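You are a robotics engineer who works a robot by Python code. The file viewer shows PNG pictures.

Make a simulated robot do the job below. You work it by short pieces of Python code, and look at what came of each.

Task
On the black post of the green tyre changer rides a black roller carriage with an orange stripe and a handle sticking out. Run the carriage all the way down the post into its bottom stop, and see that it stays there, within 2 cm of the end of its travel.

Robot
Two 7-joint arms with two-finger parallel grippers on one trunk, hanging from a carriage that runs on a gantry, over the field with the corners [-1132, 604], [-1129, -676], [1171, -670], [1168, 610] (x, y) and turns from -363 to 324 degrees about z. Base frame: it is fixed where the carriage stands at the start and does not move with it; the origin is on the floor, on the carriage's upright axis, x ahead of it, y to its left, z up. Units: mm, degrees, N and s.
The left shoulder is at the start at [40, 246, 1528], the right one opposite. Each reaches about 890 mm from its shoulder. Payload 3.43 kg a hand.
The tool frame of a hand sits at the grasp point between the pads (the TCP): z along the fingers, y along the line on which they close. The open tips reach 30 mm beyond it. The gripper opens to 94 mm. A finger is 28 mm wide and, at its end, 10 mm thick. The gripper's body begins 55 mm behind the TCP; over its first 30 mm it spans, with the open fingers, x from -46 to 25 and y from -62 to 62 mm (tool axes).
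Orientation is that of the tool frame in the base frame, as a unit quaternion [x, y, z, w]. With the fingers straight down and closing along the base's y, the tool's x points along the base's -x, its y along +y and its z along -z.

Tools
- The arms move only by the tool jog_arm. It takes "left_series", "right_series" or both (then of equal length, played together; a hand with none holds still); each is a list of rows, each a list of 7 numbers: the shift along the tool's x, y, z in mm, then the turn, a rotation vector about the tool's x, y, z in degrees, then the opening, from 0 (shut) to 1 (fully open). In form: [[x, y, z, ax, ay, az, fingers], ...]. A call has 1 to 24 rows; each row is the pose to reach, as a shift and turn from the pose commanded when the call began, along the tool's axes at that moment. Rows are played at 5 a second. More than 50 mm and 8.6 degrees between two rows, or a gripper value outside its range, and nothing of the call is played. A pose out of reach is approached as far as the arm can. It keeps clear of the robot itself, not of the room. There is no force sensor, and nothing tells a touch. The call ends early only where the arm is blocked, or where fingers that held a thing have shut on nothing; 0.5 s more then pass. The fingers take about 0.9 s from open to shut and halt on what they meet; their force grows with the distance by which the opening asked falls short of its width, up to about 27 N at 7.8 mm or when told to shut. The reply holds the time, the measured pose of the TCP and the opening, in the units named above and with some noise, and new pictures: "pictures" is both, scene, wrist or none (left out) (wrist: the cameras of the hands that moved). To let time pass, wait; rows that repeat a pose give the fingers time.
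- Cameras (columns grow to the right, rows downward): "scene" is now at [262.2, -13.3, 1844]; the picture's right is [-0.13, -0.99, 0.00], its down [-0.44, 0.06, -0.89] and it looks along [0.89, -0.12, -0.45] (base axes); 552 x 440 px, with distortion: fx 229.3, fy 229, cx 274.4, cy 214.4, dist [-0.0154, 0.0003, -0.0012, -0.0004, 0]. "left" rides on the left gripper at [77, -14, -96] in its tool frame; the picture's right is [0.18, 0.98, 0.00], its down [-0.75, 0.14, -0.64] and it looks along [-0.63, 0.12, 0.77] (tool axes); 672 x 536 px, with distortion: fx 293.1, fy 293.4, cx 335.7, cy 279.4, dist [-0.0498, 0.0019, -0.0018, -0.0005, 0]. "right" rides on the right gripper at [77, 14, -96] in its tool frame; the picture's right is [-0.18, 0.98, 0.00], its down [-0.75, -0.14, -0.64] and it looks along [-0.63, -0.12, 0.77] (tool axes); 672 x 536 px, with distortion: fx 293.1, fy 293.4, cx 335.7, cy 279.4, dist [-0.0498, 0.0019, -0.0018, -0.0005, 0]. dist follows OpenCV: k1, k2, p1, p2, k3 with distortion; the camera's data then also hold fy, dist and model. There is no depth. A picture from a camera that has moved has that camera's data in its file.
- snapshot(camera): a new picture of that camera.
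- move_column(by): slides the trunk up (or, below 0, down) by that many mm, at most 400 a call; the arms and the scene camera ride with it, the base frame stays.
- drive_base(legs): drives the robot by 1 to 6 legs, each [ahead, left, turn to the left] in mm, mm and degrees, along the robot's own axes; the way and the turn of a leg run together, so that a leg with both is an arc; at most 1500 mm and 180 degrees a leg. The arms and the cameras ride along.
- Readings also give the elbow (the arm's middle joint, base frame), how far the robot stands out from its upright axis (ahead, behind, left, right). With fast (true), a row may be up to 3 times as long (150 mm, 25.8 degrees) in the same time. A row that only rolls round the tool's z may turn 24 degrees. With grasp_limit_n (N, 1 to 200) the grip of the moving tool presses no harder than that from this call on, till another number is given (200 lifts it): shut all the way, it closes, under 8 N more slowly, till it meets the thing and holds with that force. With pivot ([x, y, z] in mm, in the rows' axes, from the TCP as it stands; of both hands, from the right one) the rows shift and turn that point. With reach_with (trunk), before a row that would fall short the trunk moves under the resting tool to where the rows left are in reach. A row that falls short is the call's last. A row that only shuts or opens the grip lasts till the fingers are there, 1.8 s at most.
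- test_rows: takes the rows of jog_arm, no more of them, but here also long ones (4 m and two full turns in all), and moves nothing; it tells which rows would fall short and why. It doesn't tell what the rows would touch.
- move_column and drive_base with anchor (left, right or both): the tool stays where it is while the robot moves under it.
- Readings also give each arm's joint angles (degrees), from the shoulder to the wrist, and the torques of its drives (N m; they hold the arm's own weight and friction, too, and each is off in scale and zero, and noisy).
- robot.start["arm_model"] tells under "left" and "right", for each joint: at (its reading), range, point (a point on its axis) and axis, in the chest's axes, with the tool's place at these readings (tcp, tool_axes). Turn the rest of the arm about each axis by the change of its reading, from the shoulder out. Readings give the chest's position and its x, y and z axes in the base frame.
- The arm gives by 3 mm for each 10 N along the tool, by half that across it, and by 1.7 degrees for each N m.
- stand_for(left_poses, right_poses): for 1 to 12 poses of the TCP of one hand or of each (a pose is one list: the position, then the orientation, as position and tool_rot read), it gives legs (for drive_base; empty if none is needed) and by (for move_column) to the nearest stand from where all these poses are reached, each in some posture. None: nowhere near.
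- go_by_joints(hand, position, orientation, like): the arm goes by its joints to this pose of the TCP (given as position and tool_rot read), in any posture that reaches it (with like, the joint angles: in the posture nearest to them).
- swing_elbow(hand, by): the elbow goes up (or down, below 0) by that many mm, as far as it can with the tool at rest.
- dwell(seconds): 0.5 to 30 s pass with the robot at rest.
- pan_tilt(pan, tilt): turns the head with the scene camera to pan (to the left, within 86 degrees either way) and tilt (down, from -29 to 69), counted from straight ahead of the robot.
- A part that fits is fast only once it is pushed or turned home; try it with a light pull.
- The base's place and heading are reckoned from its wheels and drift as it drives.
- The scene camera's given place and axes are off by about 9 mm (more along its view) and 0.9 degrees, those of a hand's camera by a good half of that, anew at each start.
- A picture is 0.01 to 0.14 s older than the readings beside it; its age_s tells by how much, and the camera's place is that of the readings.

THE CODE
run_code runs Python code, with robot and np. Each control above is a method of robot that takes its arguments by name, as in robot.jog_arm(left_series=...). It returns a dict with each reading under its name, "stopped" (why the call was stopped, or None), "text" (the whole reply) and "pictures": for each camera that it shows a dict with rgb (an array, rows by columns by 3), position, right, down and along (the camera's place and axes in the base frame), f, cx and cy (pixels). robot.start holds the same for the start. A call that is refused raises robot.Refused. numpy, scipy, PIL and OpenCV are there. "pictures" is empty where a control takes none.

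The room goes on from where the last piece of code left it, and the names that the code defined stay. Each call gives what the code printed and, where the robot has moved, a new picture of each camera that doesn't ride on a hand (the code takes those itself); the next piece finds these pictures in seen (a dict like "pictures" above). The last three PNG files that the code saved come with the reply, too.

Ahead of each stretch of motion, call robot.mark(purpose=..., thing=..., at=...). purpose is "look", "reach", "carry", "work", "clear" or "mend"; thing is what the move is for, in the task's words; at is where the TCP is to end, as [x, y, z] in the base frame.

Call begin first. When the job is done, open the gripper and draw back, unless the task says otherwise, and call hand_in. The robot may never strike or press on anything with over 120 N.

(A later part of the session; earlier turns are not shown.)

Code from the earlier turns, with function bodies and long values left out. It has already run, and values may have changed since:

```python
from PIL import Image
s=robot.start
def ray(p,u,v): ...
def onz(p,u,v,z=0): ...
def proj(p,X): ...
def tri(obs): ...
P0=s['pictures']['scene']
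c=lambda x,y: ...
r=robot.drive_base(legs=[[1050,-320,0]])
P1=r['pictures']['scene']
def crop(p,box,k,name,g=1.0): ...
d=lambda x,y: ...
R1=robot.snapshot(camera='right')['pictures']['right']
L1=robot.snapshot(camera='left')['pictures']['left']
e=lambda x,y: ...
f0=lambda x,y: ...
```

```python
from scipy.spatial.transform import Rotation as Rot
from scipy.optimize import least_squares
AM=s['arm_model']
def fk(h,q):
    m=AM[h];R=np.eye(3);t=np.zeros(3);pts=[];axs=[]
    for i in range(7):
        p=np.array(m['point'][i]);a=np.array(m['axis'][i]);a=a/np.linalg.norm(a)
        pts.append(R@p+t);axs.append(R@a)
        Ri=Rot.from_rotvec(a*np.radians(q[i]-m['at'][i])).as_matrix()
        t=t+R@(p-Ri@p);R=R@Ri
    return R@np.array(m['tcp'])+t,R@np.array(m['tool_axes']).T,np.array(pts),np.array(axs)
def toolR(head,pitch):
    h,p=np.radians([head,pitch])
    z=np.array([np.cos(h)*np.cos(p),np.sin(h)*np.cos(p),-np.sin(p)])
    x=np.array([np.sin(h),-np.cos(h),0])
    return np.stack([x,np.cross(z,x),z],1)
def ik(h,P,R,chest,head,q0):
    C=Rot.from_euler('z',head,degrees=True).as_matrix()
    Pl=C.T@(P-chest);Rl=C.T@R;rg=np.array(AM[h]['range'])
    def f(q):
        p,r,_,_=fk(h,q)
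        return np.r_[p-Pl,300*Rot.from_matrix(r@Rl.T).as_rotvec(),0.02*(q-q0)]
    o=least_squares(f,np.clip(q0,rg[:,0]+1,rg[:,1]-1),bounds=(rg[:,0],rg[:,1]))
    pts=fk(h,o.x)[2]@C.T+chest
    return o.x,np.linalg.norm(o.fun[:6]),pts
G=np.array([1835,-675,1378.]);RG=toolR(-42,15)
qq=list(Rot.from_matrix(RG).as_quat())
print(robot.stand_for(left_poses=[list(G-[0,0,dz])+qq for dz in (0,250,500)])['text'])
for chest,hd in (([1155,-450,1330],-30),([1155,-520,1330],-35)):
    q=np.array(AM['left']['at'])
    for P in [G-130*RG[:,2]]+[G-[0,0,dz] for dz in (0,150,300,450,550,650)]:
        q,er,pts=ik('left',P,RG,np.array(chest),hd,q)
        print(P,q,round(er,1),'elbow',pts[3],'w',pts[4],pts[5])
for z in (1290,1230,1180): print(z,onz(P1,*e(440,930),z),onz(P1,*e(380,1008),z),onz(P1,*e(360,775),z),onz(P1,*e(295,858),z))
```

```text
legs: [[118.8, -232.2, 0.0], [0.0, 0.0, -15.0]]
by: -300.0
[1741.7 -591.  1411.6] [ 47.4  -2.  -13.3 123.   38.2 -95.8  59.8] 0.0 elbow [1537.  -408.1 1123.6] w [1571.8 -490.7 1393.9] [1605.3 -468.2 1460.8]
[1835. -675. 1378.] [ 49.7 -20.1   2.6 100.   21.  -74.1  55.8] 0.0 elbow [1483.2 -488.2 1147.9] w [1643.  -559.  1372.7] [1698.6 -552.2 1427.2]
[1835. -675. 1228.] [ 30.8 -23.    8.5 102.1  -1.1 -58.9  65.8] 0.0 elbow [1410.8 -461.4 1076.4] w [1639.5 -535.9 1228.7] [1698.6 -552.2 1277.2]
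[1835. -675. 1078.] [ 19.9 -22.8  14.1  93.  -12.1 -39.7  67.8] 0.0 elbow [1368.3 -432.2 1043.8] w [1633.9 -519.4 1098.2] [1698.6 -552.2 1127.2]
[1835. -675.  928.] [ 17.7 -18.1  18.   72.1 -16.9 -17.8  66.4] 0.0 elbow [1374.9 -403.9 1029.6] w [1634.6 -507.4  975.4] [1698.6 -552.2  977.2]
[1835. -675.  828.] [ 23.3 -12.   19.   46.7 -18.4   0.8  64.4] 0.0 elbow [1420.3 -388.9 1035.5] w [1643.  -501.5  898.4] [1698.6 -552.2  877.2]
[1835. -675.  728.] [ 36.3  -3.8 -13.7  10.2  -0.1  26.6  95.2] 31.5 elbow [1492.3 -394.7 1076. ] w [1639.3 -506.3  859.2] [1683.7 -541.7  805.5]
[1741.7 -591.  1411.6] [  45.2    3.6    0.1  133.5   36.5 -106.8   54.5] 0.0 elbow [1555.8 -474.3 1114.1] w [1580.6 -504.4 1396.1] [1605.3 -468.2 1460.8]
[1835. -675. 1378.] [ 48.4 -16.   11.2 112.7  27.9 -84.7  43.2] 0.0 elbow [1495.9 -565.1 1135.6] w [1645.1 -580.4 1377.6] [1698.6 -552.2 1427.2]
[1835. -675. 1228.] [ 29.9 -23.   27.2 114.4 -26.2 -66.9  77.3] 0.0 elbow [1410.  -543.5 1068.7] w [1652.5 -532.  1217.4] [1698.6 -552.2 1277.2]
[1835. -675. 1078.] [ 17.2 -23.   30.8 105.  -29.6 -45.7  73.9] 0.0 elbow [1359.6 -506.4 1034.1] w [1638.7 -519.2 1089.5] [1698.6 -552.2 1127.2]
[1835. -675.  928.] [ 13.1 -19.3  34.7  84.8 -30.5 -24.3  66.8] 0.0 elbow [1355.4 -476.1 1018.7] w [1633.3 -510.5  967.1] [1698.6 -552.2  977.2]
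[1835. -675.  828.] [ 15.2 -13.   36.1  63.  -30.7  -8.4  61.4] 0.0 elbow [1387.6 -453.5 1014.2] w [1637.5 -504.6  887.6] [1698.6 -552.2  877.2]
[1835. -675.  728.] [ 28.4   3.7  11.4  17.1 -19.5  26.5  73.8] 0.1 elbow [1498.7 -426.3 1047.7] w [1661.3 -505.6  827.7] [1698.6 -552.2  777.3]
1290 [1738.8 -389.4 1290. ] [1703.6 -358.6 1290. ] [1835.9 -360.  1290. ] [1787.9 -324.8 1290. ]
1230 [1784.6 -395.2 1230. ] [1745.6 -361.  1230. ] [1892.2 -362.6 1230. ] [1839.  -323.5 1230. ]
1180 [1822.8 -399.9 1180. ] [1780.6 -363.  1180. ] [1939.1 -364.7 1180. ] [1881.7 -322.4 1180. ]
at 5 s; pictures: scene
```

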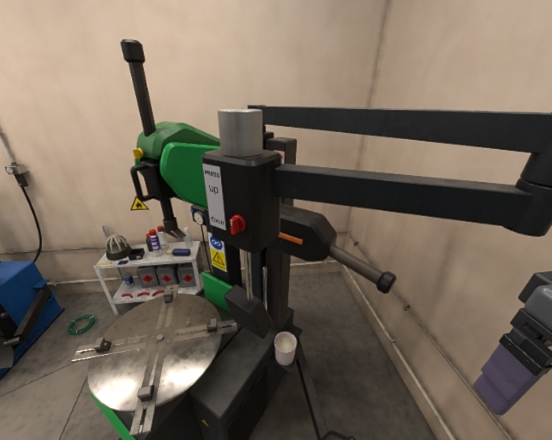

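```python
chest,hd=np.array([1125,-415,1330]),-42
q=np.array(AM['left']['at']);ok=True
for P in [G-130*RG[:,2]]+[G-[0,0,dz] for dz in (0,150,300,450,550)]:
    q,er,pts=ik('left',P,RG,chest,hd,q);ok&=er<1
    print(P,q,round(er,1),'elbow',pts[3])
if ok:
    th=np.radians(hd)
    V=np.array([[np.sin(th),-(1-np.cos(th))],[1-np.cos(th),np.sin(th)]])/th
    v=np.linalg.solve(V,chest[:2]-[1054,-322]);print(v)
    robot.mark(purpose='reach',thing='roller carriage handle',at=[1438,-650,1000])
    r=robot.drive_base(legs=[[float(v[0]),float(v[1]),hd]])
    print(r['text'])
    r=robot.pan_tilt(pan=34,tilt=35)
    P2=r['pictures']['scene'];print(P2['position'])
    crop(P2,(0,0,552,440),3,'a.png',0.7)
```

```text
[1741.7 -591.  1411.6] [ 46.9   8.4  -6.6 124.3  39.  -96.8  61. ] 0.0 elbow [1548.1 -402.8 1123.2]
[1835. -675. 1378.] [ 51.  -10.4   9.3 101.4  21.9 -75.   56.1] 0.0 elbow [1489.5 -487.2 1143.8]
[1835. -675. 1228.] [ 35.3 -21.4  22.1 103.6   2.1 -59.3  57.8] 0.0 elbow [1399.  -481.8 1085.6]
[1835. -675. 1078.] [ 25.1 -22.9  30.4  94.4 -13.  -40.7  62.3] 0.0 elbow [1359.6 -452.7 1053.3]
[1835. -675.  928.] [ 21.8 -17.9  35.3  73.6 -19.3 -19.4  61.5] 0.0 elbow [1369.4 -421.  1035.1]
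[1835. -675.  828.] [ 25.1 -10.   36.3  48.6 -21.3  -1.5  58.9] 0.0 elbow [1415.5 -400.  1035.7]
[101.9 -62.8]
time: 7.9
left_position: [1437.1, -648.2, 999.6]
left_tool_rot: [0.356, 0.934, 0.0, 0.0]
left_opening: 94.1
left_joint angles: [3.1, -0.6, -35.0, 91.8, 14.8, -94.9, 20.2]
left_joint torques: [9.42, -6.08, 0.46, 9.48, -0.04, 0.11, -0.02]
left_elbow: [1336.7, -301.9, 1189.5]
right_position: [1187.5, -871.7, 1600.4]
right_tool_rot: [0.356, 0.934, 0.001, 0.0]
right_opening: 93.9
right_joint angles: [-1.2, 146.5, 32.4, 112.7, -82.0, 61.3, 135.8]
right_joint torques: [9.3, 6.48, 4.4, -8.05, -0.05, -0.04, -0.07]
right_elbow: [897.6, -774.9, 1817.4]
trunk travel left (down, up): [-681.0, 100.0]
robot x, y, heading: [1124.2, -415.8, -41.4]
stands out: [440.0, 94.0, 314.0, 500.0]
chest position: [1123.8, -413.8, 1527.3]
chest axes: [[0.7462, -0.6657, -0.0001], [0.6657, 0.7462, 0.0002], [0.0, -0.0002, 1.0]]
head pan, tilt: [-7.4, 26.6]
[1341.2 -534.5 1829.4]
at 9 s; pictures: scene, a.png
```

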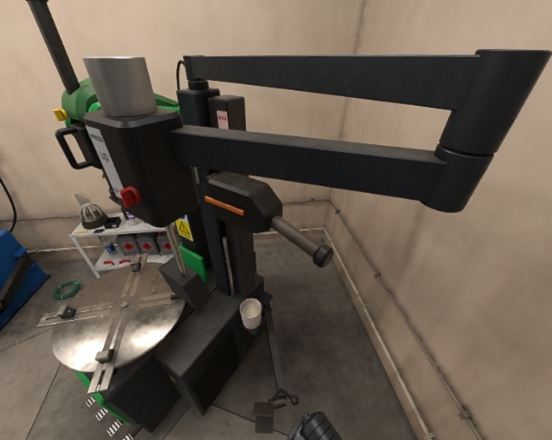

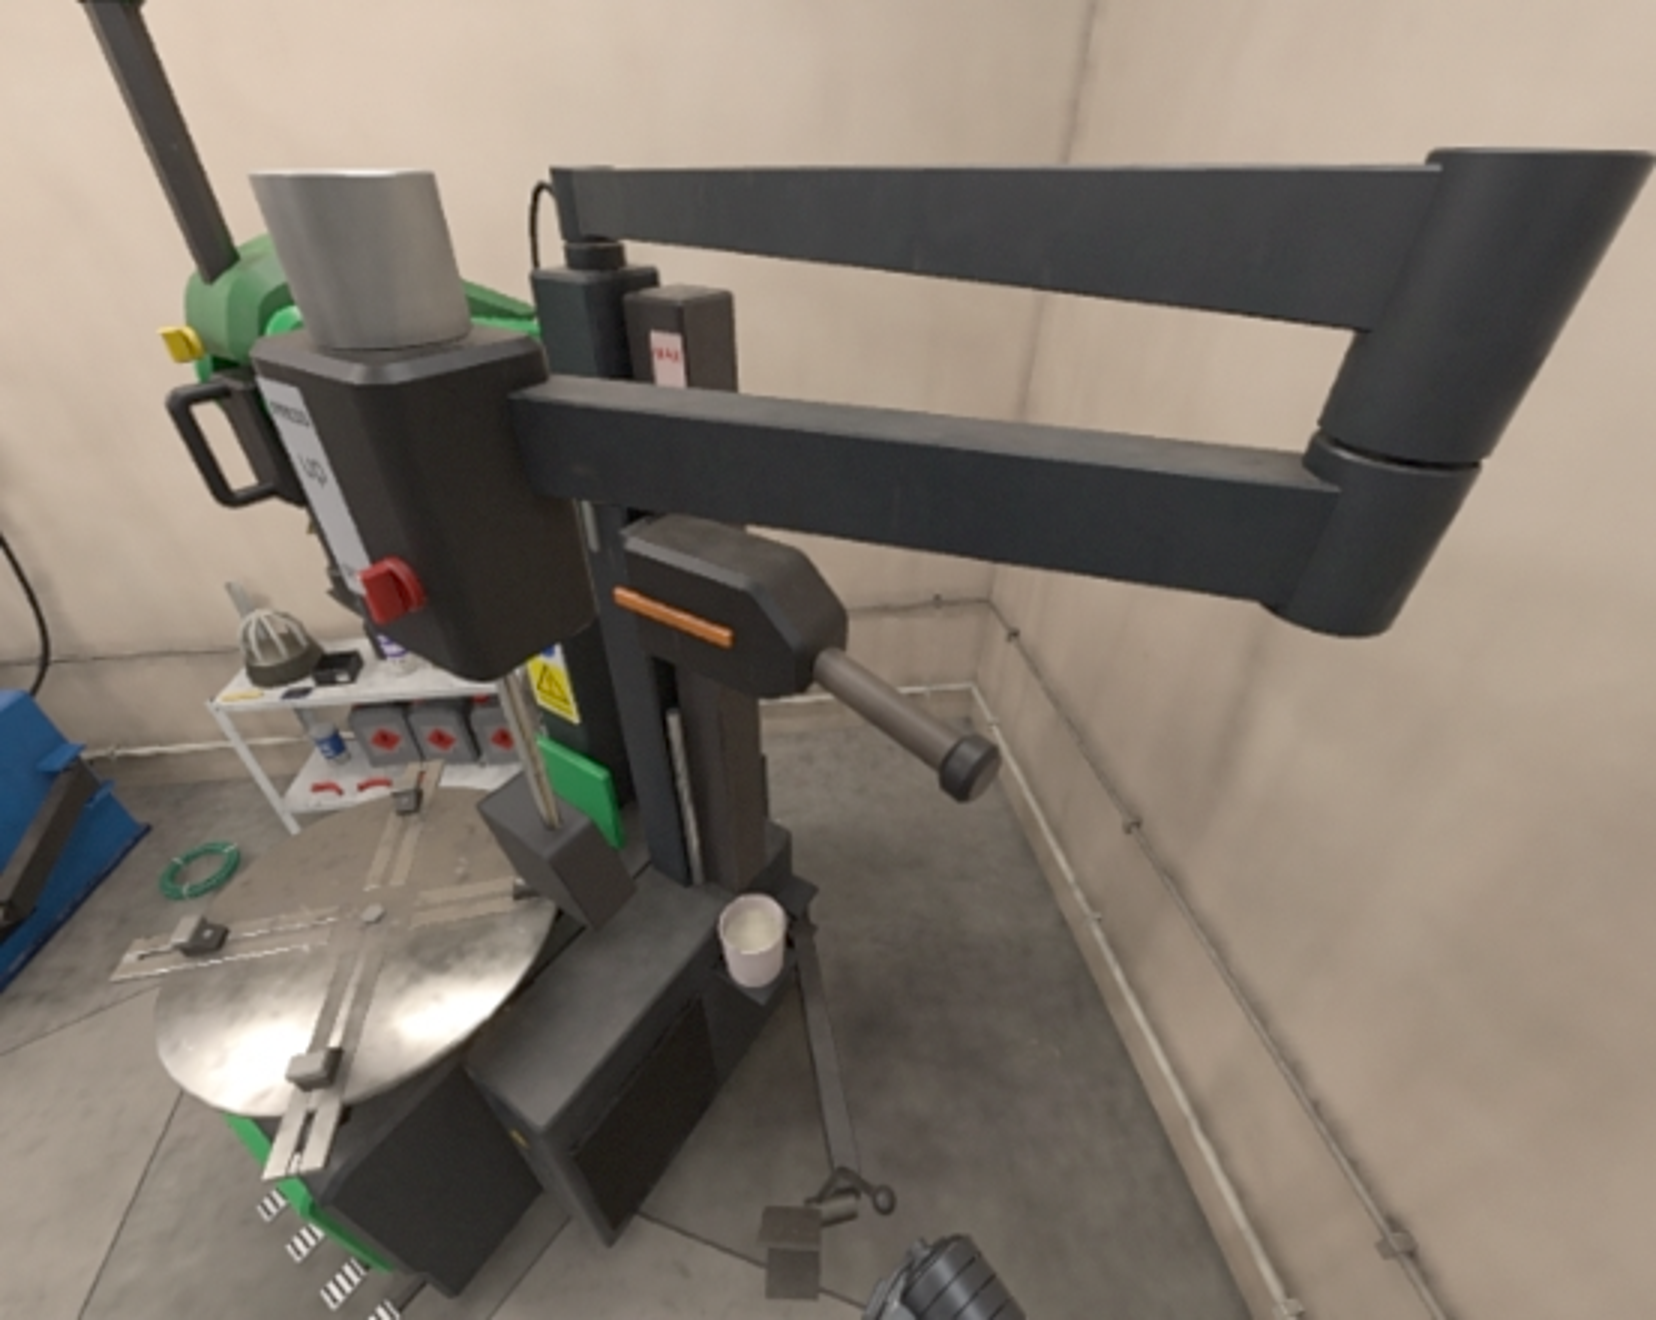

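```python
robot.mark(purpose='reach',thing='roller carriage handle',at=[1437,-648,1000])
r=robot.move_column(by=-200,anchor='left')
print(r['text'])
P3=robot.snapshot(camera='scene')['pictures']['scene'];print(P3['position'])
crop(P2,(180,150,350,340),7,'a.png',0.55)
crop(P3,(180,100,360,320),7,'b.png',0.55)
```

```text
time: 11.6
left_position: [1439.0, -648.4, 1000.8]
left_tool_rot: [0.357, 0.934, -0.001, 0.0]
left_opening: 94.1
left_joint angles: [7.6, 1.3, -37.5, 106.3, 15.1, -112.2, 23.1]
left_joint torques: [10.34, -5.54, 1.25, 8.55, 0.01, 0.1, -0.04]
left_elbow: [1360.5, -310.2, 1086.4]
left hand out of reach, approached as far as the arm can: row 1
right_position: [1187.1, -874.3, 1491.6]
right_tool_rot: [0.356, 0.934, 0.0, 0.0]
right_opening: 93.9
right_joint angles: [-1.2, 146.6, 32.3, 112.8, -81.8, 61.3, 135.9]
right_joint torques: [9.19, 5.66, 4.62, -7.42, 0.13, -0.11, 0.02]
right_elbow: [896.9, -773.3, 1711.7]
trunk travel left (down, up): [-572.0, 209.0]
robot x, y, heading: [1124.3, -415.9, -41.5]
stands out: [441.0, 94.0, 317.0, 500.0]
chest position: [1124.2, -415.0, 1419.8]
chest axes: [[0.746, -0.6659, 0.0], [0.6659, 0.746, 0.0], [0.0, 0.0, 1.0]]
head pan, tilt: [33.9, 35.0]
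[1341.2 -534.5 1721.3]
at 12 s; pictures: scene, a.png, b.png
```

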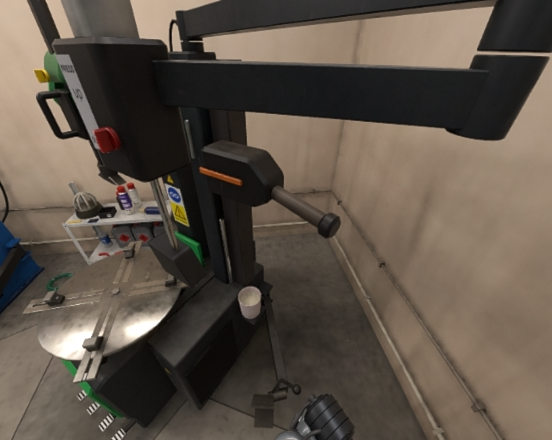

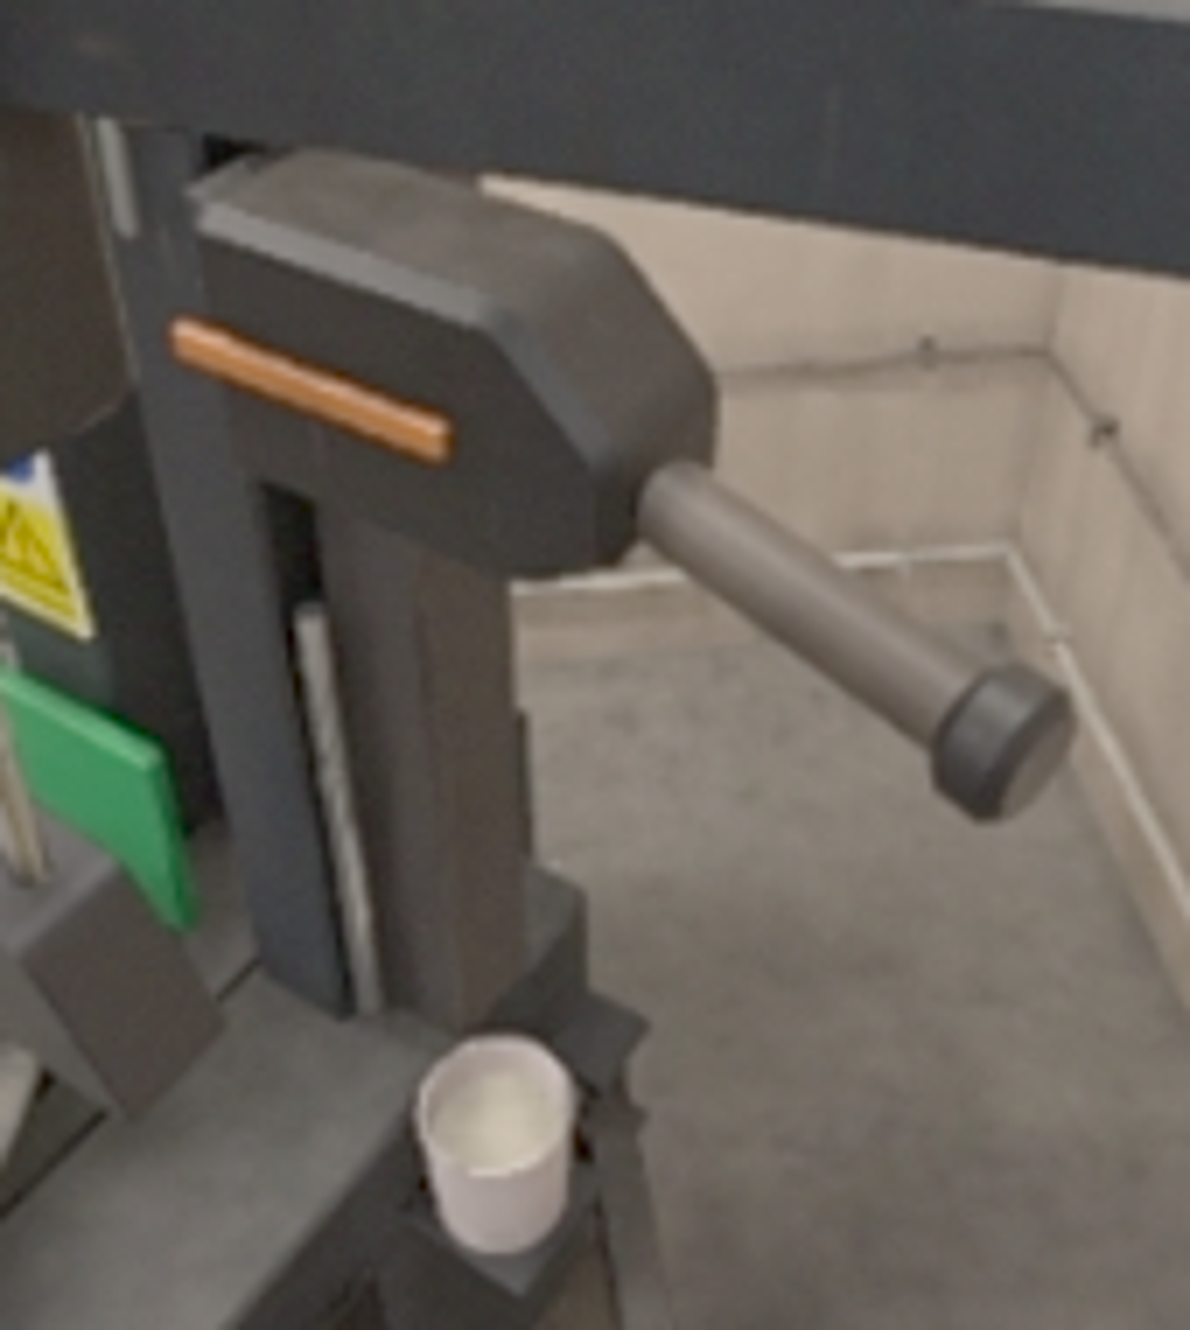

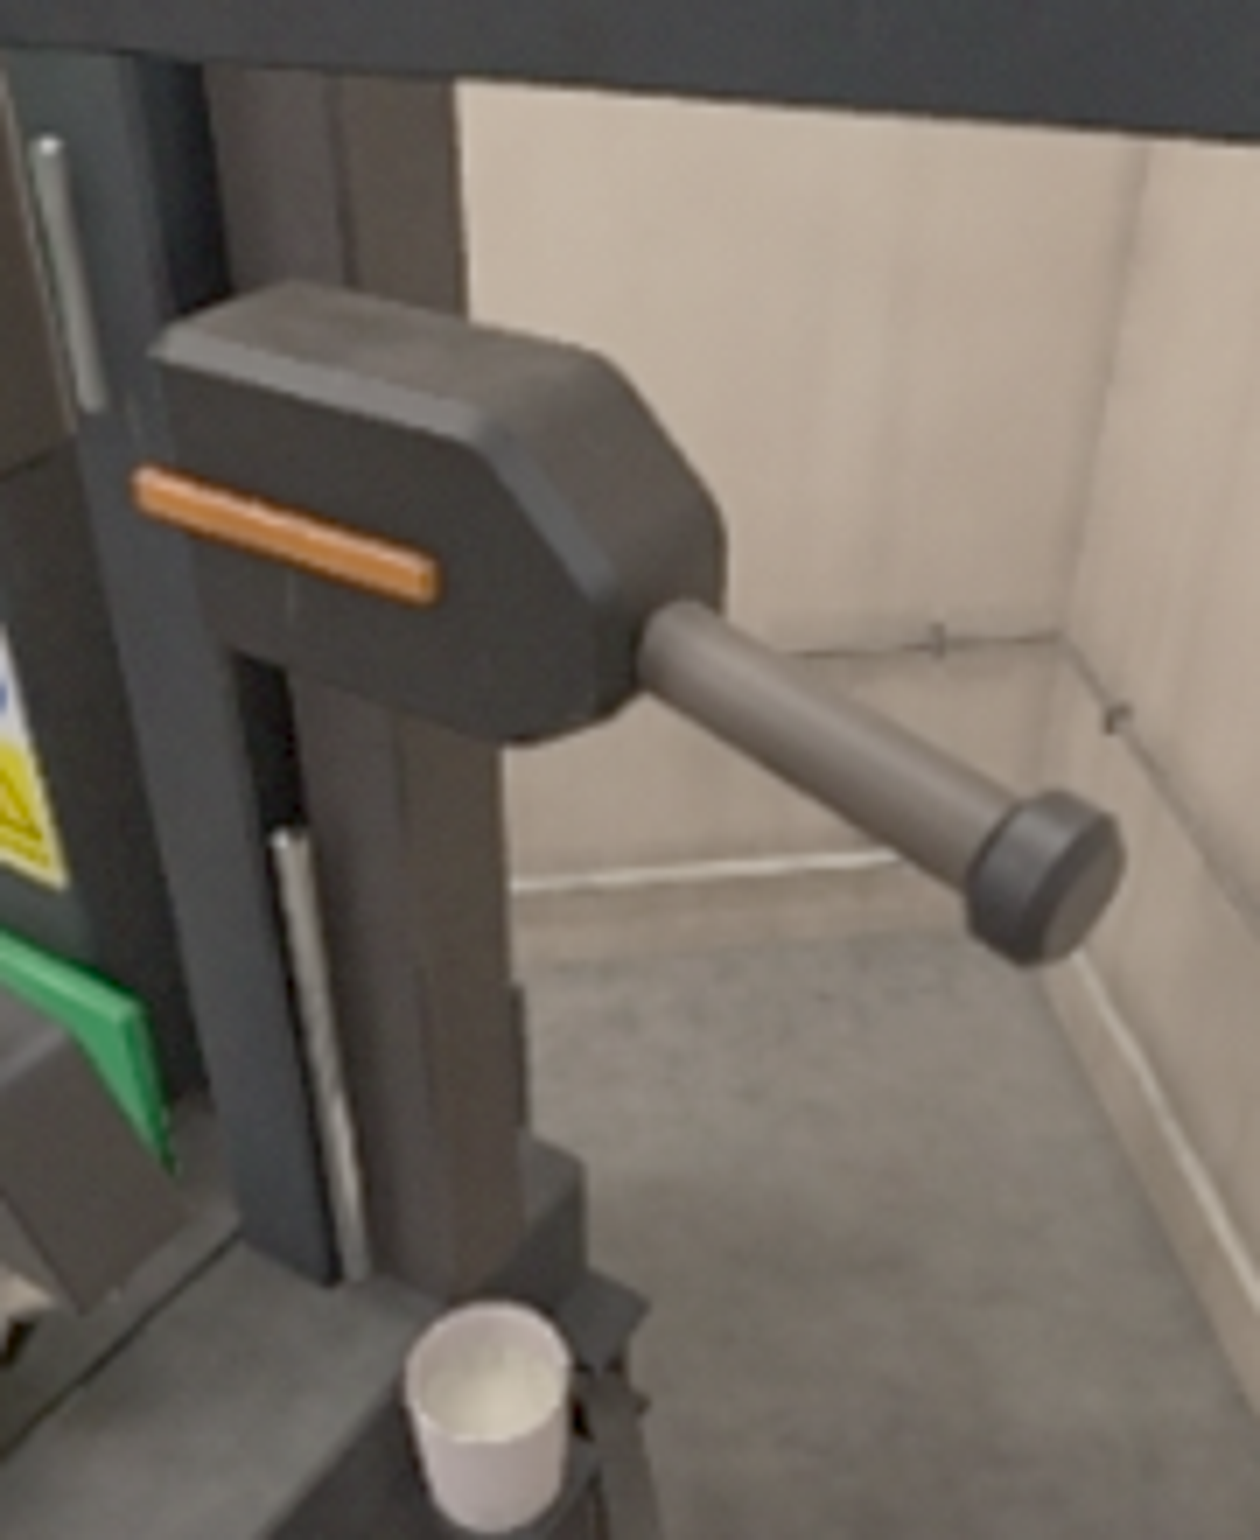

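```python
g2=lambda x,y:(180+x/7-.5,150+y/7-.5)
g3=lambda x,y:(180+x/7-.5,100+y/7-.5)
K_,er=tri([(P0,*f0(689,428)),(P1,*e(1118,674)),(P2,*g2(1002,742)),(P3,*g3(1044,878))]);print('knob',K_,er)
Rt,er=tri([(P0,*f0(508,368)),(P1,*e(790,485)),(P2,*g2(672,505)),(P3,*g3(676,646))]);print('root',Rt,er)
print('stripeR',tri([(P0,*f0(413,340)),(P1,*e(614,434)),(P2,*g2(445,442)),(P3,*g3(431,583))]))
print('stripeL',tri([(P2,*g2(176,336)),(P3,*g3(139,487))]))
print('rod top',tri([(P1,*e(389,580)),(P2,*g2(312,608)),(P3,*g3(290,835))]))
print('post foot',tri([(P2,*g2(470,1035)),(P3,*g3(458,1295)),(R1,280+700/6,200+415/6)]))
print('block corner',tri([(P1,*e(440,930)),(P2,*g2(226,1025)),(P3,*g3(188,1225))]))
print('lever',tri([(P0,*f0(592,1058)),(P2,*d(882,1198)),(P3,296,389)]))
u=(K_-Rt)/np.linalg.norm(K_-Rt);print(u*100,np.linalg.norm(K_-Rt))
def cur(r,h='left'): return np.array(r[h+'_position'],float),Rot.from_quat(r[h+'_tool_rot']).as_matrix()
def rows(P,R,poses):
    return [[float(v) for v in np.r_[R.T@(p-P),np.degrees(Rot.from_matrix(R.T@rr).as_rotvec()),g]] for p,rr,g in poses]
G=Rt+u*100
z=toolR(-45,15)[:,2]
y=np.cross(z,u);y/=np.linalg.norm(y);RG=np.stack([np.cross(y,z),y,z],1);print(G,RG*100)
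P,R=cur(r)
pre=G-100*RG[:,2]
def bez(pts,t):
    pts=[np.array(p,float) for p in pts]
    while len(pts)>1: pts=[a*(1-t)+b*t for a,b in zip(pts,pts[1:])]
    return pts[0]
rv=Rot.from_matrix(RG@R.T).as_rotvec();print(np.degrees(np.linalg.norm(rv)))
N=18
ts=[(i+1)/N for i in range(N)];ts=[0.4*t+0.6*(3*t*t-2*t**3) for t in ts]
path=[(bez([P,P+[120,10,130],pre-90*RG[:,2]-[0,30,80],pre],t),Rot.from_rotvec(rv*t).as_matrix()@R,1) for t in ts]
rw=rows(P,R,path)
print(np.linalg.norm(np.diff(np.array([[0]*7]+rw)[:,:3],axis=0),axis=1))
print(robot.test_rows(left_series=rw+rows(P,R,[(G-[0,0,dz],RG,1) for dz in (0,200,350,450,500,550)]))['text'])
q=np.array(r['left_joint angles'])
for p,rr,g in path[1::2]:
    q,er,pts=ik('left',p,rr,np.array(r['chest position']),-41.75,q);print(p,q,round(er,1),pts[3],pts[5])
```

```text
knob [1769.9 -725.  1375.5] [array([0.7, 0.2]), array([ 0.7, -0.5]), array([-0.9,  0.2]), array([-1.7, -0.4])]
root [1928.2 -614.5 1388.5] [array([1.4, 0.7]), array([ 0. , -1.2]), array([-1.4, -0.5]), array([-2., -0.])]
stripeR (array([1951.3, -517.3, 1414.7]), [array([0.3, 0.4]), array([ 0.3, -0.7]), array([-0.2,  0.1]), array([-1.1, -0.5])])
stripeL (array([2069.6, -385.5, 1412.5]), [array([ 0.2, -0. ]), array([-0.2,  0. ])])
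rod top (array([2220.6, -407.6, 1100.3]), [array([-0.1, -0. ]), array([-0.1,  0.2]), array([ 0.1, -0.2])])
post foot (array([2204.9, -483.8,  625.1]), [array([-0. , -0.5]), array([0.4, 1. ]), array([0.6, 0.5])])
block corner (array([1812.7, -398.1, 1194.2]), [array([-0.2, -0.2]), array([0.3, 0.6]), array([-0.1, -0.5])])
lever (array([1615.7, -642.8,  811.8]), [array([0.3, 0.1]), array([0.2, 0.5]), array([-0.7, -0.7])])
[-81.8 -57.1  -6.7] 193.50830442412476
[1846.4 -671.6 1381.8] [[-72.3 -10.3  68.3]
 [-68.2  26.1 -68.3]
 [-10.8 -96.  -25.9]]
105.35483581423867
[14.9 20.8 26.5 31.8 36.5 40.3 43.  44.4 44.3 42.7 39.9 35.9 31.1 26.
 20.8 15.9 11.5  7.7]
left hand would fall short: row 18, 19, 20, 21, 22, 23, 24 (row 18: the arm would meet the robot's body; short by 4.0 mm and 1.0 degrees; the last pose is in reach with the trunk moved by -150.0 mm; with reach_with the robot looks for a place from which the rows are in reach)
[1462.8 -645.8 1027.2] [   6.9    1.8  -33.5  111.2   16.7 -111.5   22.4] 0.0 [1363.2 -307.2 1086.2] [1460.9 -628.2 1216.4]
[1500.7 -639.6 1071.2] [   6.7    1.4  -27.   117.7   19.4 -111.    20.9] 0.0 [1364.5 -307.2 1086.4] [1493.  -596.4 1256.1]
[1549.2 -629.3 1129.9] [   8.6   -0.6  -18.4  123.7   23.  -110.9   18.6] 0.0 [1368.8 -321.  1089.3] [1530.2 -556.7 1304.5]
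[1603.2 -616.6 1197.4] [  13.8   -3.5   -9.2  127.3   27.3 -111.    16.4] 0.0 [1383.3 -350.6 1099. ] [1567.2 -516.  1354.5]
[1656.8 -604.6 1264.9] [  21.5   -6.    -1.   128.    31.7 -109.7   15.9] 0.0 [1407.9 -386.2 1117.8] [1599.2 -482.6 1398.7]
[1703.9 -596.8 1323.7] [  29.1   -8.     4.9  126.4   35.8 -105.2   17.1] 0.0 [1430.4 -418.2 1141.5] [1623.2 -462.6 1431.3]
[1740.5 -595.  1367.5] [ 34.9 -10.9   8.6 124.   39.3 -97.7  18.4] 0.0 [1439.6 -446.3 1163.9] [1638.2 -457.7 1450. ]
[1764.9 -598.3 1394.6] [ 38.8 -15.7  11.7 121.8  41.3 -88.9  18.6] 0.0 [1432.2 -474.5 1183.5] [1645.7 -464.  1456.8]
[1778.1 -603.3 1407.7] [ 41.3 -21.4  15.2 120.4  40.5 -81.3  18.1] 0.0 [1414.8 -499.6 1200.7] [1648.3 -473.5 1456.9]
at 12 s; pictures: scene
```

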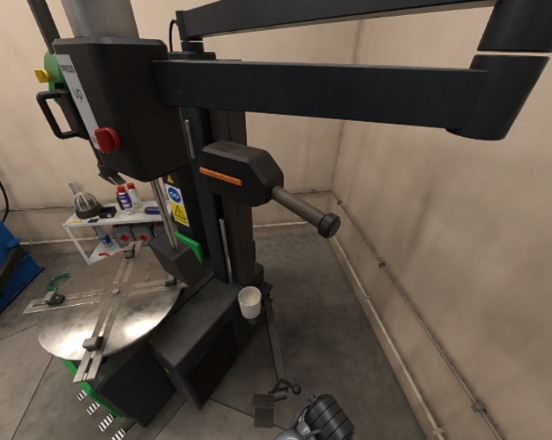

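```python
CH=np.array(r['chest position']);HD=-41.75
def ik2(P,R,q0,j2,chest=None,head=None):
    chest=CH if chest is None else chest; head=HD if head is None else head
    C=Rot.from_euler('z',head,degrees=True).as_matrix()
    Pl=C.T@(P-chest);Rl=C.T@R;rg=np.array(AM['left']['range'])
    def f(q):
        p,r_,_,_=fk('left',q)
        return np.r_[p-Pl,300*Rot.from_matrix(r_@Rl.T).as_rotvec(),0.2*(q[1]-j2)]
    o=least_squares(f,np.clip(q0,rg[:,0]+1,rg[:,1]-1),bounds=(rg[:,0],rg[:,1]))
    return o.x,np.linalg.norm(o.fun[:6]),fk('left',o.x)[2]@C.T+chest
for hh,pp in ((-40,15),(-35,5)):
  Rg=toolR(hh,pp)
  for j2 in (0,15):
    print(hh,pp,j2);q=np.array([45,0,-10,120,40,-90,40.])
    for p in [G-100*Rg[:,2]]+[G-[0,0,dz] for dz in (0,150,300,450,520)]:
        q,er,pts=ik2(p,Rg,q,j2);print(p,q,round(er,1),pts[3],pts[4])
def mkpath(Rg,back=100,lead=1.0):
    pre=G-back*Rg[:,2];rv=Rot.from_matrix(Rg@R.T).as_rotvec()
    return [(bez([P,P+[120,10,130],pre-70*Rg[:,2]-[0,30,80],pre],t),Rot.from_rotvec(rv*(1-(1-t)**lead)).as_matrix()@R,1) for t in np.clip(ts,0,1)]
for hh,pp in ((-40,15),(-35,5),(-30,15),(-35,25),(-45,0),(-30,0)):
    Rg=toolR(hh,pp)
    print(hh,pp,robot.test_rows(left_series=rows(P,R,mkpath(Rg)+[(G-[0,0,dz],Rg,1) for dz in (0,100,200,350,450,500)]))['text'])
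```

```text
-40 15 0
[1772.4 -609.5 1407.7] [ 34.1  -0.   14.  121.1 -39.4 -78.2 118.6] 0.0 [1483.6 -395.7 1156.5] [1630.1 -442.4 1396.2]
[1846.4 -671.6 1381.8] [ 38.2   0.    6.6 102.3  -5.5 -65.5  90.1] 0.0 [1495.1 -411.2 1173. ] [1667.8 -521.5 1370.7]
[1846.4 -671.6 1231.8] [ 23.3  -0.    6.5  97.9  -4.9 -46.2  90. ] 0.0 [1441.8 -363.8 1121.1] [1654.5 -510.7 1240.6]
[1846.4 -671.6 1081.8] [ 16.6  -0.    6.4  82.7  -4.2 -24.3  88.8] 0.0 [1414.6 -339.6 1103.9] [1646.2 -504.6 1118.4]
[1846.4 -671.6  931.8] [21.2 -0.   8.7 52.2 -5.3  1.5 85.2] 0.0 [1433.9 -355.2 1115.1] [1648.5 -505.4 1003.2]
[1846.4 -671.6  861.8] [38.4  3.2 -1.3 10.2 -0.1 26.2 93.3] 1.9 [1505.3 -400.8 1174.3] [1658.6 -516.8  964.2]
-40 15 15
[1772.4 -609.5 1407.7] [ 38.5  15.    8.9 118.8 -67.3 -73.1 158.5] 0.0 [1548.9 -340.3 1183.9] [1654.1 -419.5 1436.3]
[1846.4 -671.6 1381.8] [ 39.   15.   -1.9 101.8 -21.1 -63.3 119.8] 0.0 [1547.5 -346.7 1184.8] [1690.  -495.1 1381.6]
[1846.4 -671.6 1231.8] [ 23.5  15.   -6.   97.9  -4.1 -45.4 108.8] 0.0 [1493.2 -301.1 1131.4] [1666.2 -497.  1244.4]
[1846.4 -671.6 1081.8] [ 17.2  15.  -11.6  82.7   4.  -24.3 107.6] 0.0 [1466.9 -281.6 1114.8] [1653.2 -496.9 1119.9]
[1846.4 -671.6  931.8] [ 23.8  15.  -27.5  51.5  14.   -0.6 119.2] 0.0 [1485.5 -308.7 1128. ] [1648.  -504.8 1000.6]
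[1846.4 -671.6  861.8] [38.4  3.2 -2.1 10.3  0.4 26.2 94.2] 1.9 [1505.  -400.8 1174. ] [1658.3 -517.1  964.2]
-35 5 0
[1764.8 -614.4 1390.5] [ 23.7  -0.   -2.8 124.   19.5 -61.5  74.6] 0.0 [1439.8 -368.8 1122.1] [1564.  -496.2 1344.4]
[1846.4 -671.6 1381.8] [ 33.8   0.    1.2 103.4   9.4 -51.8  82.4] 0.0 [1478.3 -400.2 1155.6] [1642.8 -539.  1342. ]
[1846.4 -671.6 1231.8] [ 20.2   0.    1.9  96.8   5.9 -31.8  86.7] 0.0 [1427.9 -354.7 1112.7] [1632.8 -525.  1213.3]
[1846.4 -671.6 1081.8] [15.3  0.   2.2 79.1  4.7 -9.4 89. ] 0.0 [1408.2 -336.9 1101.4] [1627.3 -518.5 1092.4]
[1846.4 -671.6  931.8] [23.5 -0.   3.6 42.9  3.8 18.6 90.1] 0.0 [1441.6 -365.7 1121.7] [1632.7 -522.   979.8]
[1846.4 -671.6  861.8] [36.7  1.   8.2 10.2 -0.  36.7 85.8] 20.4 [1494.3 -401.8 1166.8] [1637.6 -519.6  950.8]
-35 5 15
[1764.8 -614.4 1390.5] [ 24.1  15.   -9.5 124.1  16.9 -63.1  93.3] 0.0 [1494.  -304.3 1132.3] [1578.1 -479.  1340.9]
[1846.4 -671.6 1381.8] [ 34.4  15.   -9.6 103.5   7.5 -53.1 102.3] 0.0 [1530.4 -336.8 1166. ] [1656.2 -522.3 1341.7]
[1846.4 -671.6 1231.8] [ 21.3  15.  -12.3  96.6  13.1 -33.5 102.4] 0.0 [1482.5 -296.  1124.4] [1640.4 -516.2 1212.1]
[1846.4 -671.6 1081.8] [ 17.4  15.  -18.6  78.4  18.3 -12.5 108. ] 0.0 [1464.8 -284.4 1114. ] [1630.8 -514.4 1089.1]
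[1846.4 -671.6  931.8] [ 39.2  15.  -82.8  27.8  45.3 -10.9 166.6] 0.0 [1516.7 -358.  1162.4] [1636.6 -507.3  951.6]
[1846.4 -671.6  861.8] [36.7  1.   8.2 10.2 -0.1 36.7 85.8] 20.4 [1494.4 -401.8 1166.9] [1637.6 -519.5  950.8]
-40 15 every row is in reach
-35 5 left hand would fall short: row 12, 13, 14, 15, 16, 17, 18, 19, 20, 21, 22, 23, 24 (row 12: the arm would meet the robot's body; short by 12.0 mm and 3.0 degrees; the last pose is in reach with the trunk moved by -100.0 mm; with reach_with the robot looks for a place from which the rows are in reach)
-30 15 every row is in reach
-35 25 every row is in reach
-45 0 left hand would fall short: row 8, 9, 10, 11, 12, 13, 14, 15, 16, 17, 18, 19, 20, 21, 22, 23, 24 (row 8: the arm would meet the robot's body; short by 14.0 mm and 3.0 degrees; the last pose is in reach with the trunk moved by -100.0 mm; with reach_with the robot looks for a place from which the rows are in reach)
-30 0 left hand would fall short: row 11, 12, 13, 14, 15, 16, 17, 18, 19, 20, 21, 22, 23, 24 (row 11: the arm would meet the robot's body; short by 36.0 mm and 9.0 degrees; the last pose is in reach with the trunk moved by -100.0 mm; with reach_with the robot looks for a place from which the rows are in reach)
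at 12 s; pictures: scene
```

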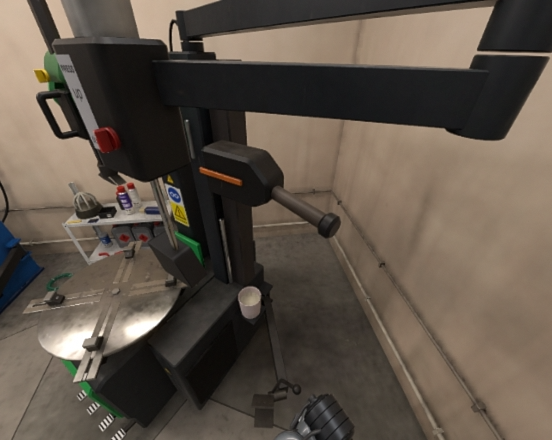

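```python
for hh,pp in ((-47,18),(-45,20),(-43,18),(-40,15)):
    Rg=toolR(hh,pp)
    t_=robot.test_rows(left_series=rows(P,R,mkpath(Rg)+[(G-[0,0,dz],Rg,1) for dz in (0,100,200,350,450,500)]))['text']
    print(hh,pp,t_)
    if t_.startswith('every'): break
path=mkpath(Rg)
robot.mark(purpose='reach',thing='roller carriage handle',at=[float(v) for v in path[-1][0]])
r=robot.jog_arm(left_series=rows(P,R,path),pictures='both')
print(r['text'])
L4=r['pictures']['left'];P4=r['pictures']['scene']
crop(L4,(0,0,672,536),2,'a.png',0.7)
crop(P4,(180,100,360,320),6,'b.png',0.6)
print(proj(L4,[Rt,G,K_])*2)
```

```text
-47 18 every row is in reach
time: 15.7
left_position: [1781.2, -602.0, 1412.8]
left_tool_rot: [-0.298, 0.753, -0.546, 0.215]
left_opening: 94.1
left_joint angles: [42.3, -14.1, 11.3, 118.4, 43.0, -87.4, 28.8]
left_joint torques: [18.99, -0.54, -3.55, 5.37, -0.99, 0.6, 0.0]
left_elbow: [1451.6, -479.1, 1196.6]
right_position: [1187.2, -874.2, 1491.2]
right_tool_rot: [0.356, 0.934, 0.0, 0.0]
right_opening: 93.9
right_joint angles: [-1.2, 146.6, 32.3, 112.8, -81.8, 61.2, 135.9]
right_joint torques: [9.68, 6.01, 4.16, -7.72, 0.02, 0.02, -0.05]
right_elbow: [896.9, -773.3, 1711.7]
left joints allow a turn about the tool's z of: [90.0, -170.0]
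trunk travel left (down, up): [-572.0, 209.0]
robot x, y, heading: [1124.3, -415.9, -41.5]
stands out: [663.0, 94.0, 369.0, 500.0]
chest position: [1124.2, -414.9, 1419.7]
chest axes: [[0.746, -0.6659, 0.0], [0.6659, 0.746, 0.0], [0.0, -0.0001, 1.0]]
head pan, tilt: [33.9, 35.0]
[[610.2 559.6]
 [673.7 368.4]
 [787.6  30.1]]
at 16 s; pictures: scene, a.png, b.png
```

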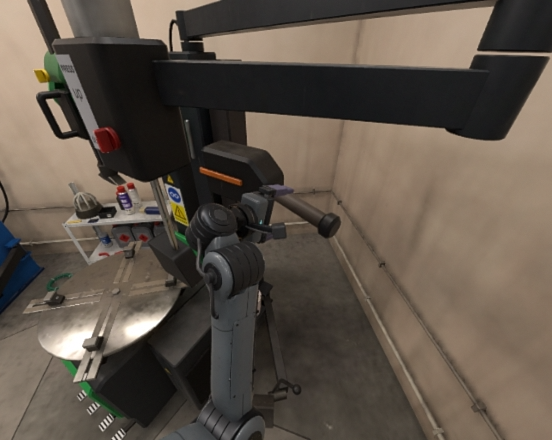

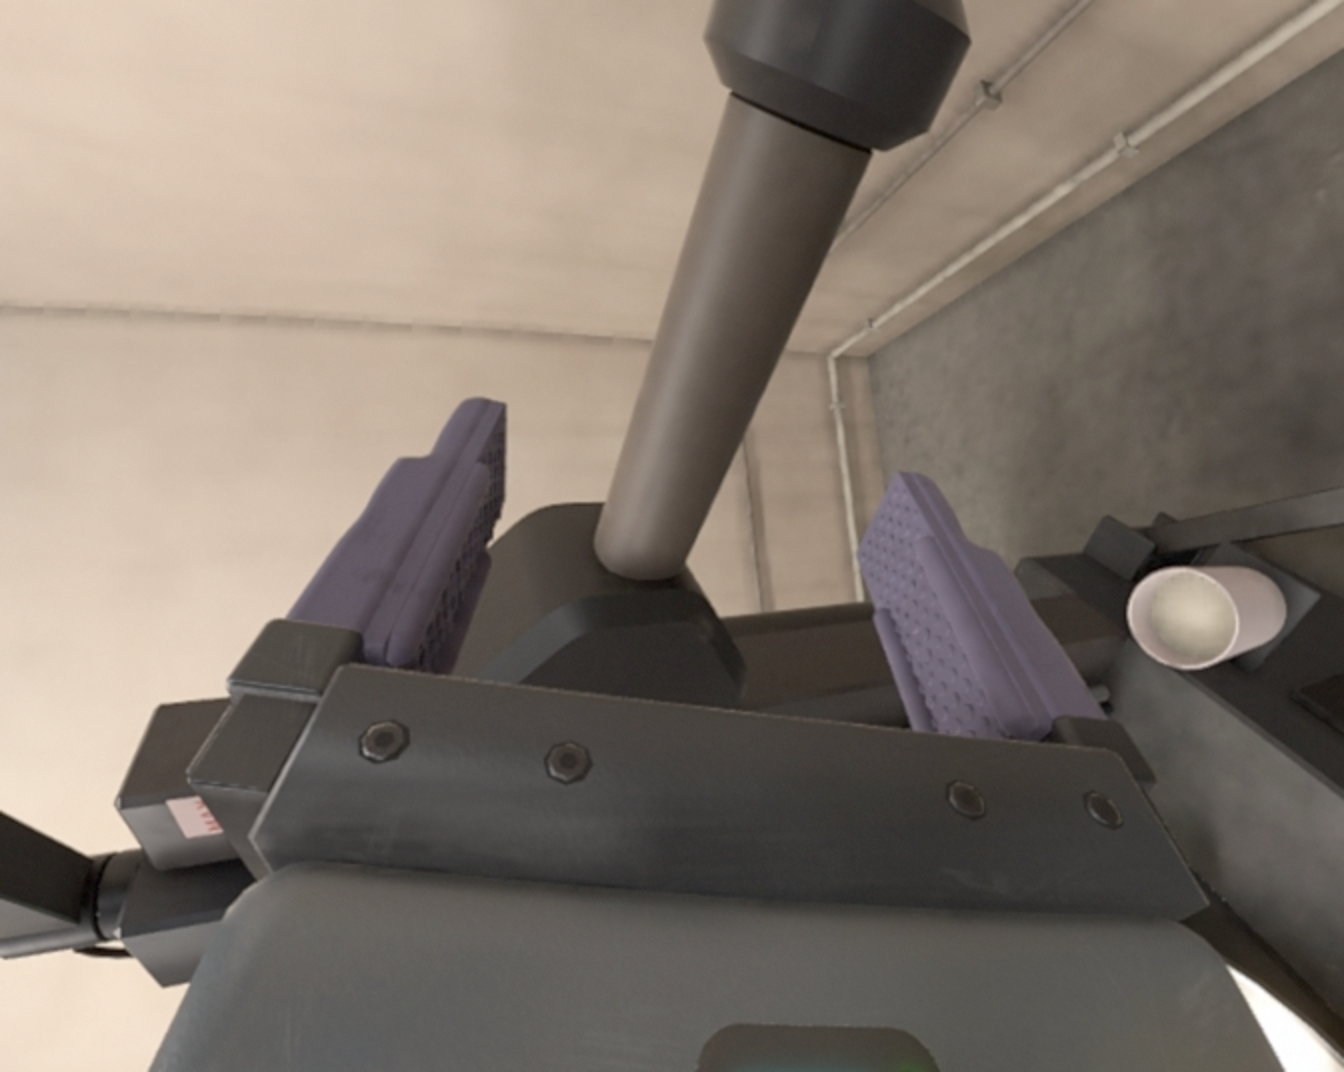

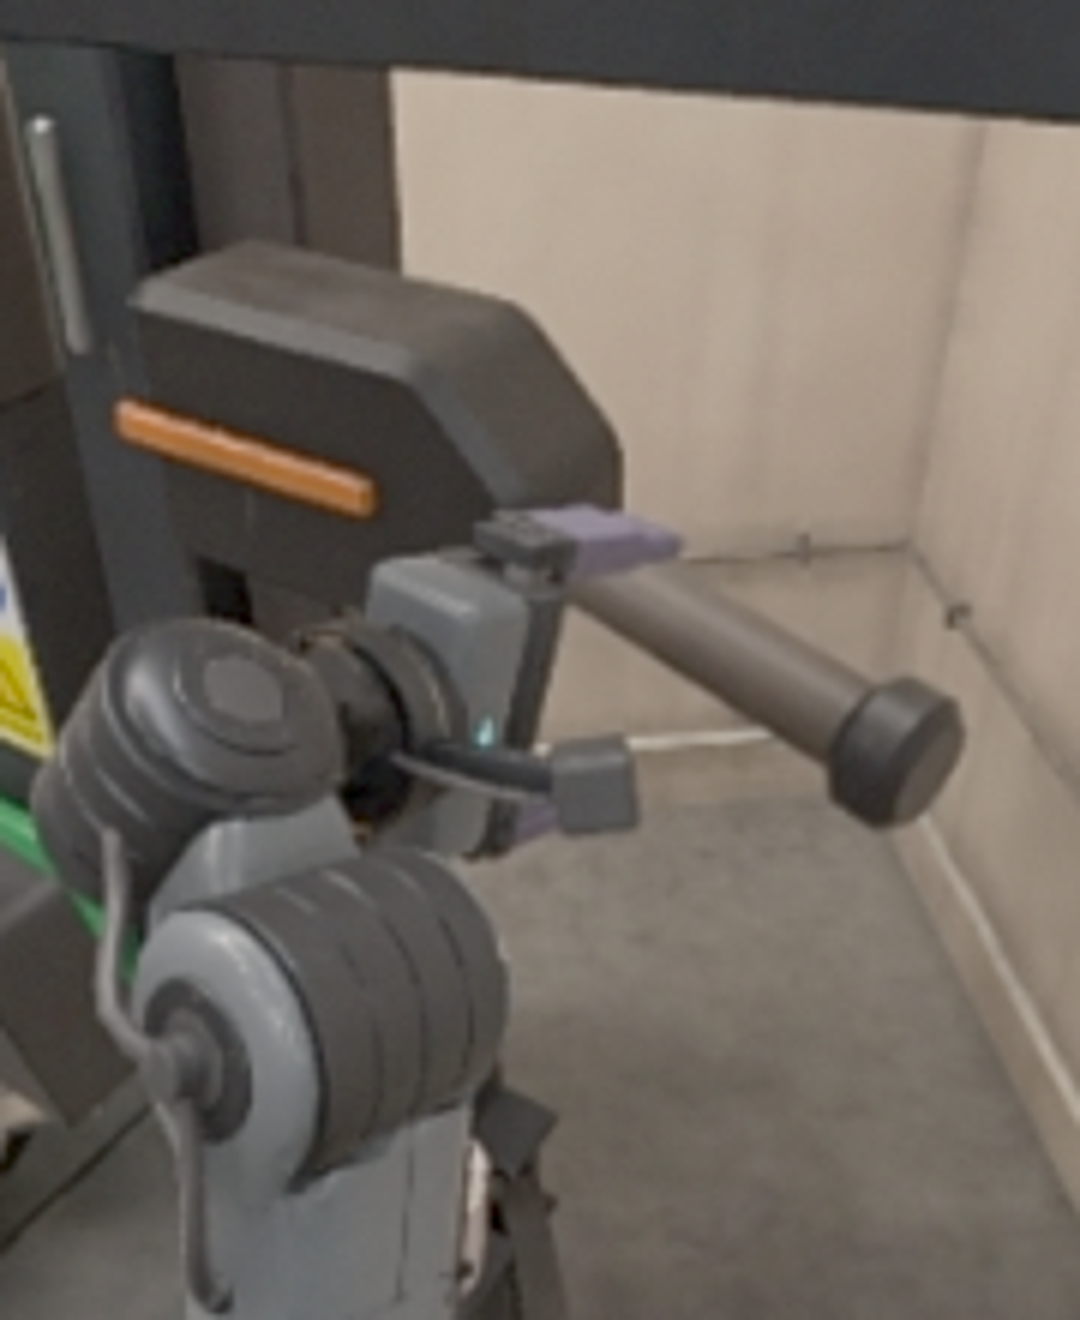

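```python
h2=lambda x,y:(x/2-.5,y/2-.5)
def plane(p,a,b):
    n=np.cross(ray(p,*a)[1],ray(p,*b)[1]);return n/np.linalg.norm(n)
n1=plane(L4,h2(731,95),h2(607,500));n2=plane(L4,h2(872,152),h2(688,560))
m1=plane(P3,g3(700,603),g3(1015,800));m2=plane(P3,g3(645,690),g3(965,890))
uu=np.cross(n1,n2);print('dir wrist only',100*uu/np.linalg.norm(uu))
n=(n1+n2);n/=np.linalg.norm(n);m=m1+m2;m/=np.linalg.norm(m)
u2=np.cross(n,m);u2/=np.linalg.norm(u2);u2*=np.sign(u2@u);print('dir',u2*100)
P,R=cur(r)
X=np.linalg.solve(np.array([n,m,R[:,0]]),[n@L4['position'],m@P3['position'],R[:,0]@P])
print(X,R.T@(X-P),'diam',2*abs(n1@(X-L4['position'])),2*abs(m1@(X-P3['position'])),R.T@u2*100)
print(tri([(L4,*h2(641,547)),(P3,*g3(676,646)),(P2,*g2(672,505))]))
for zz in (90,100,110,120):
    Y=[np.linalg.solve(np.array([n,R[:,2],R[:,0]]),[n@L4['position'],R[:,2]@P+zz-0.1*xx,R[:,0]@P+xx]) for xx in (0,50)]
    print([R.T@(y-P) for y in Y],2*abs(n1@(Y[0]-L4['position'])))
print('tips',proj(L4,[P+R@np.array([xx,yy,30]) for yy in (-47,47) for xx in (10,-10)])*2)
print('tip scene',(proj(P4,[P+R@np.array([0,-52,30]),L4['position']])+.5-[180,100])*6)
```

```text
dir wrist only [77.2 62.7 10.6]
dir [-83.4 -54.9  -4.9]
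[1876.8 -704.3 1344.4] [ -0.   21.4 154.4] diam 52.056884336539255 42.80329291821537 [ 98.4  10.1 -14.5]
(array([1960.2, -624. , 1365.1]), [array([-1.7, -0.6]), array([-0.3,  1.4]), array([ 0.1, -0.7])])
[array([-0. ,  9.1, 90. ]), array([50. , 14.7, 85. ])] 38.46282770950334
[array([ -0.,  11., 100.]), array([50. , 16.6, 95. ])] 40.574806345358866
[array([  0. ,  12.9, 110. ]), array([ 50. ,  18.5, 105. ])] 42.68678498121448
[array([  0. ,  14.8, 120. ]), array([ 50. ,  20.4, 115. ])] 44.79876361707002
tips [[484.4 411.2]
 [485.6 483.5]
 [868.6 475. ]
 [839.7 537.2]]
tip scene [[657.3 551. ]
 [612.6 775.8]]
at 16 s; pictures: none, as the robot has not moved
```

```python
Gp=P+R@np.array([0,5,104.]);Rg2=R@Rot.from_euler('z',7,degrees=True).as_matrix()
ap=[[0,5*min(1,t*1.5),104*t,0,0,7*min(1,t*1.3),1] for t in (0.1,0.28,0.5,0.72,0.9,1)]
t_=robot.test_rows(left_series=ap+rows(P,R,[(Gp-[0,0,dz],Rg2,1) for dz in (50,100,200,300,400,450,500,550)]))['text'];print(t_)
if t_.startswith('every') or 'row 14 (' in t_ or 'row 13, 14 (' in t_:
    robot.mark(purpose='reach',thing='roller carriage handle',at=[float(v) for v in Gp])
    r=robot.jog_arm(left_series=ap,pictures='both')
    print(r['text'])
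    L5=r['pictures']['left'];P5=r['pictures']['scene']
    crop(L5,(0,0,672,536),2,'a.png',0.7)
    crop(P5,(180,100,360,320),6,'b.png',0.6)
```

```text
left hand would fall short: row 14 (row 14: the arm is stretched; short by 37.0 mm and 0.0 degrees; the last pose is in reach with the trunk moved by -150.0 mm; with reach_with the robot looks for a place from which the rows are in reach)
time: 18.2
left_position: [1846.6, -674.0, 1376.7]
left_tool_rot: [-0.249, 0.771, -0.53, 0.251]
left_opening: 94.1
left_joint angles: [44.6, -17.0, 23.4, 100.6, -2.7, -71.2, 55.2]
left_joint torques: [20.77, -1.44, -4.81, 6.97, -0.76, 0.98, 0.05]
left_elbow: [1448.5, -489.4, 1205.1]
right_position: [1187.1, -874.3, 1491.5]
right_tool_rot: [0.357, 0.934, 0.0, 0.0]
right_opening: 93.9
right_joint angles: [-1.1, 146.6, 32.3, 112.8, -81.8, 61.2, 135.9]
right_joint torques: [8.97, 5.79, 4.56, -7.3, 0.13, -0.12, -0.01]
right_elbow: [896.9, -773.3, 1711.7]
left joints allow a turn about the tool's z of: [360.0, -20.0]
trunk travel left (down, up): [-572.0, 209.0]
robot x, y, heading: [1124.3, -415.9, -41.5]
stands out: [759.0, 94.0, 358.0, 500.0]
chest position: [1124.2, -415.0, 1419.7]
chest axes: [[0.746, -0.6659, 0.0], [0.6659, 0.746, 0.0], [0.0, 0.0, 1.0]]
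head pan, tilt: [33.9, 35.0]
at 18 s; pictures: scene, a.png, b.png
```

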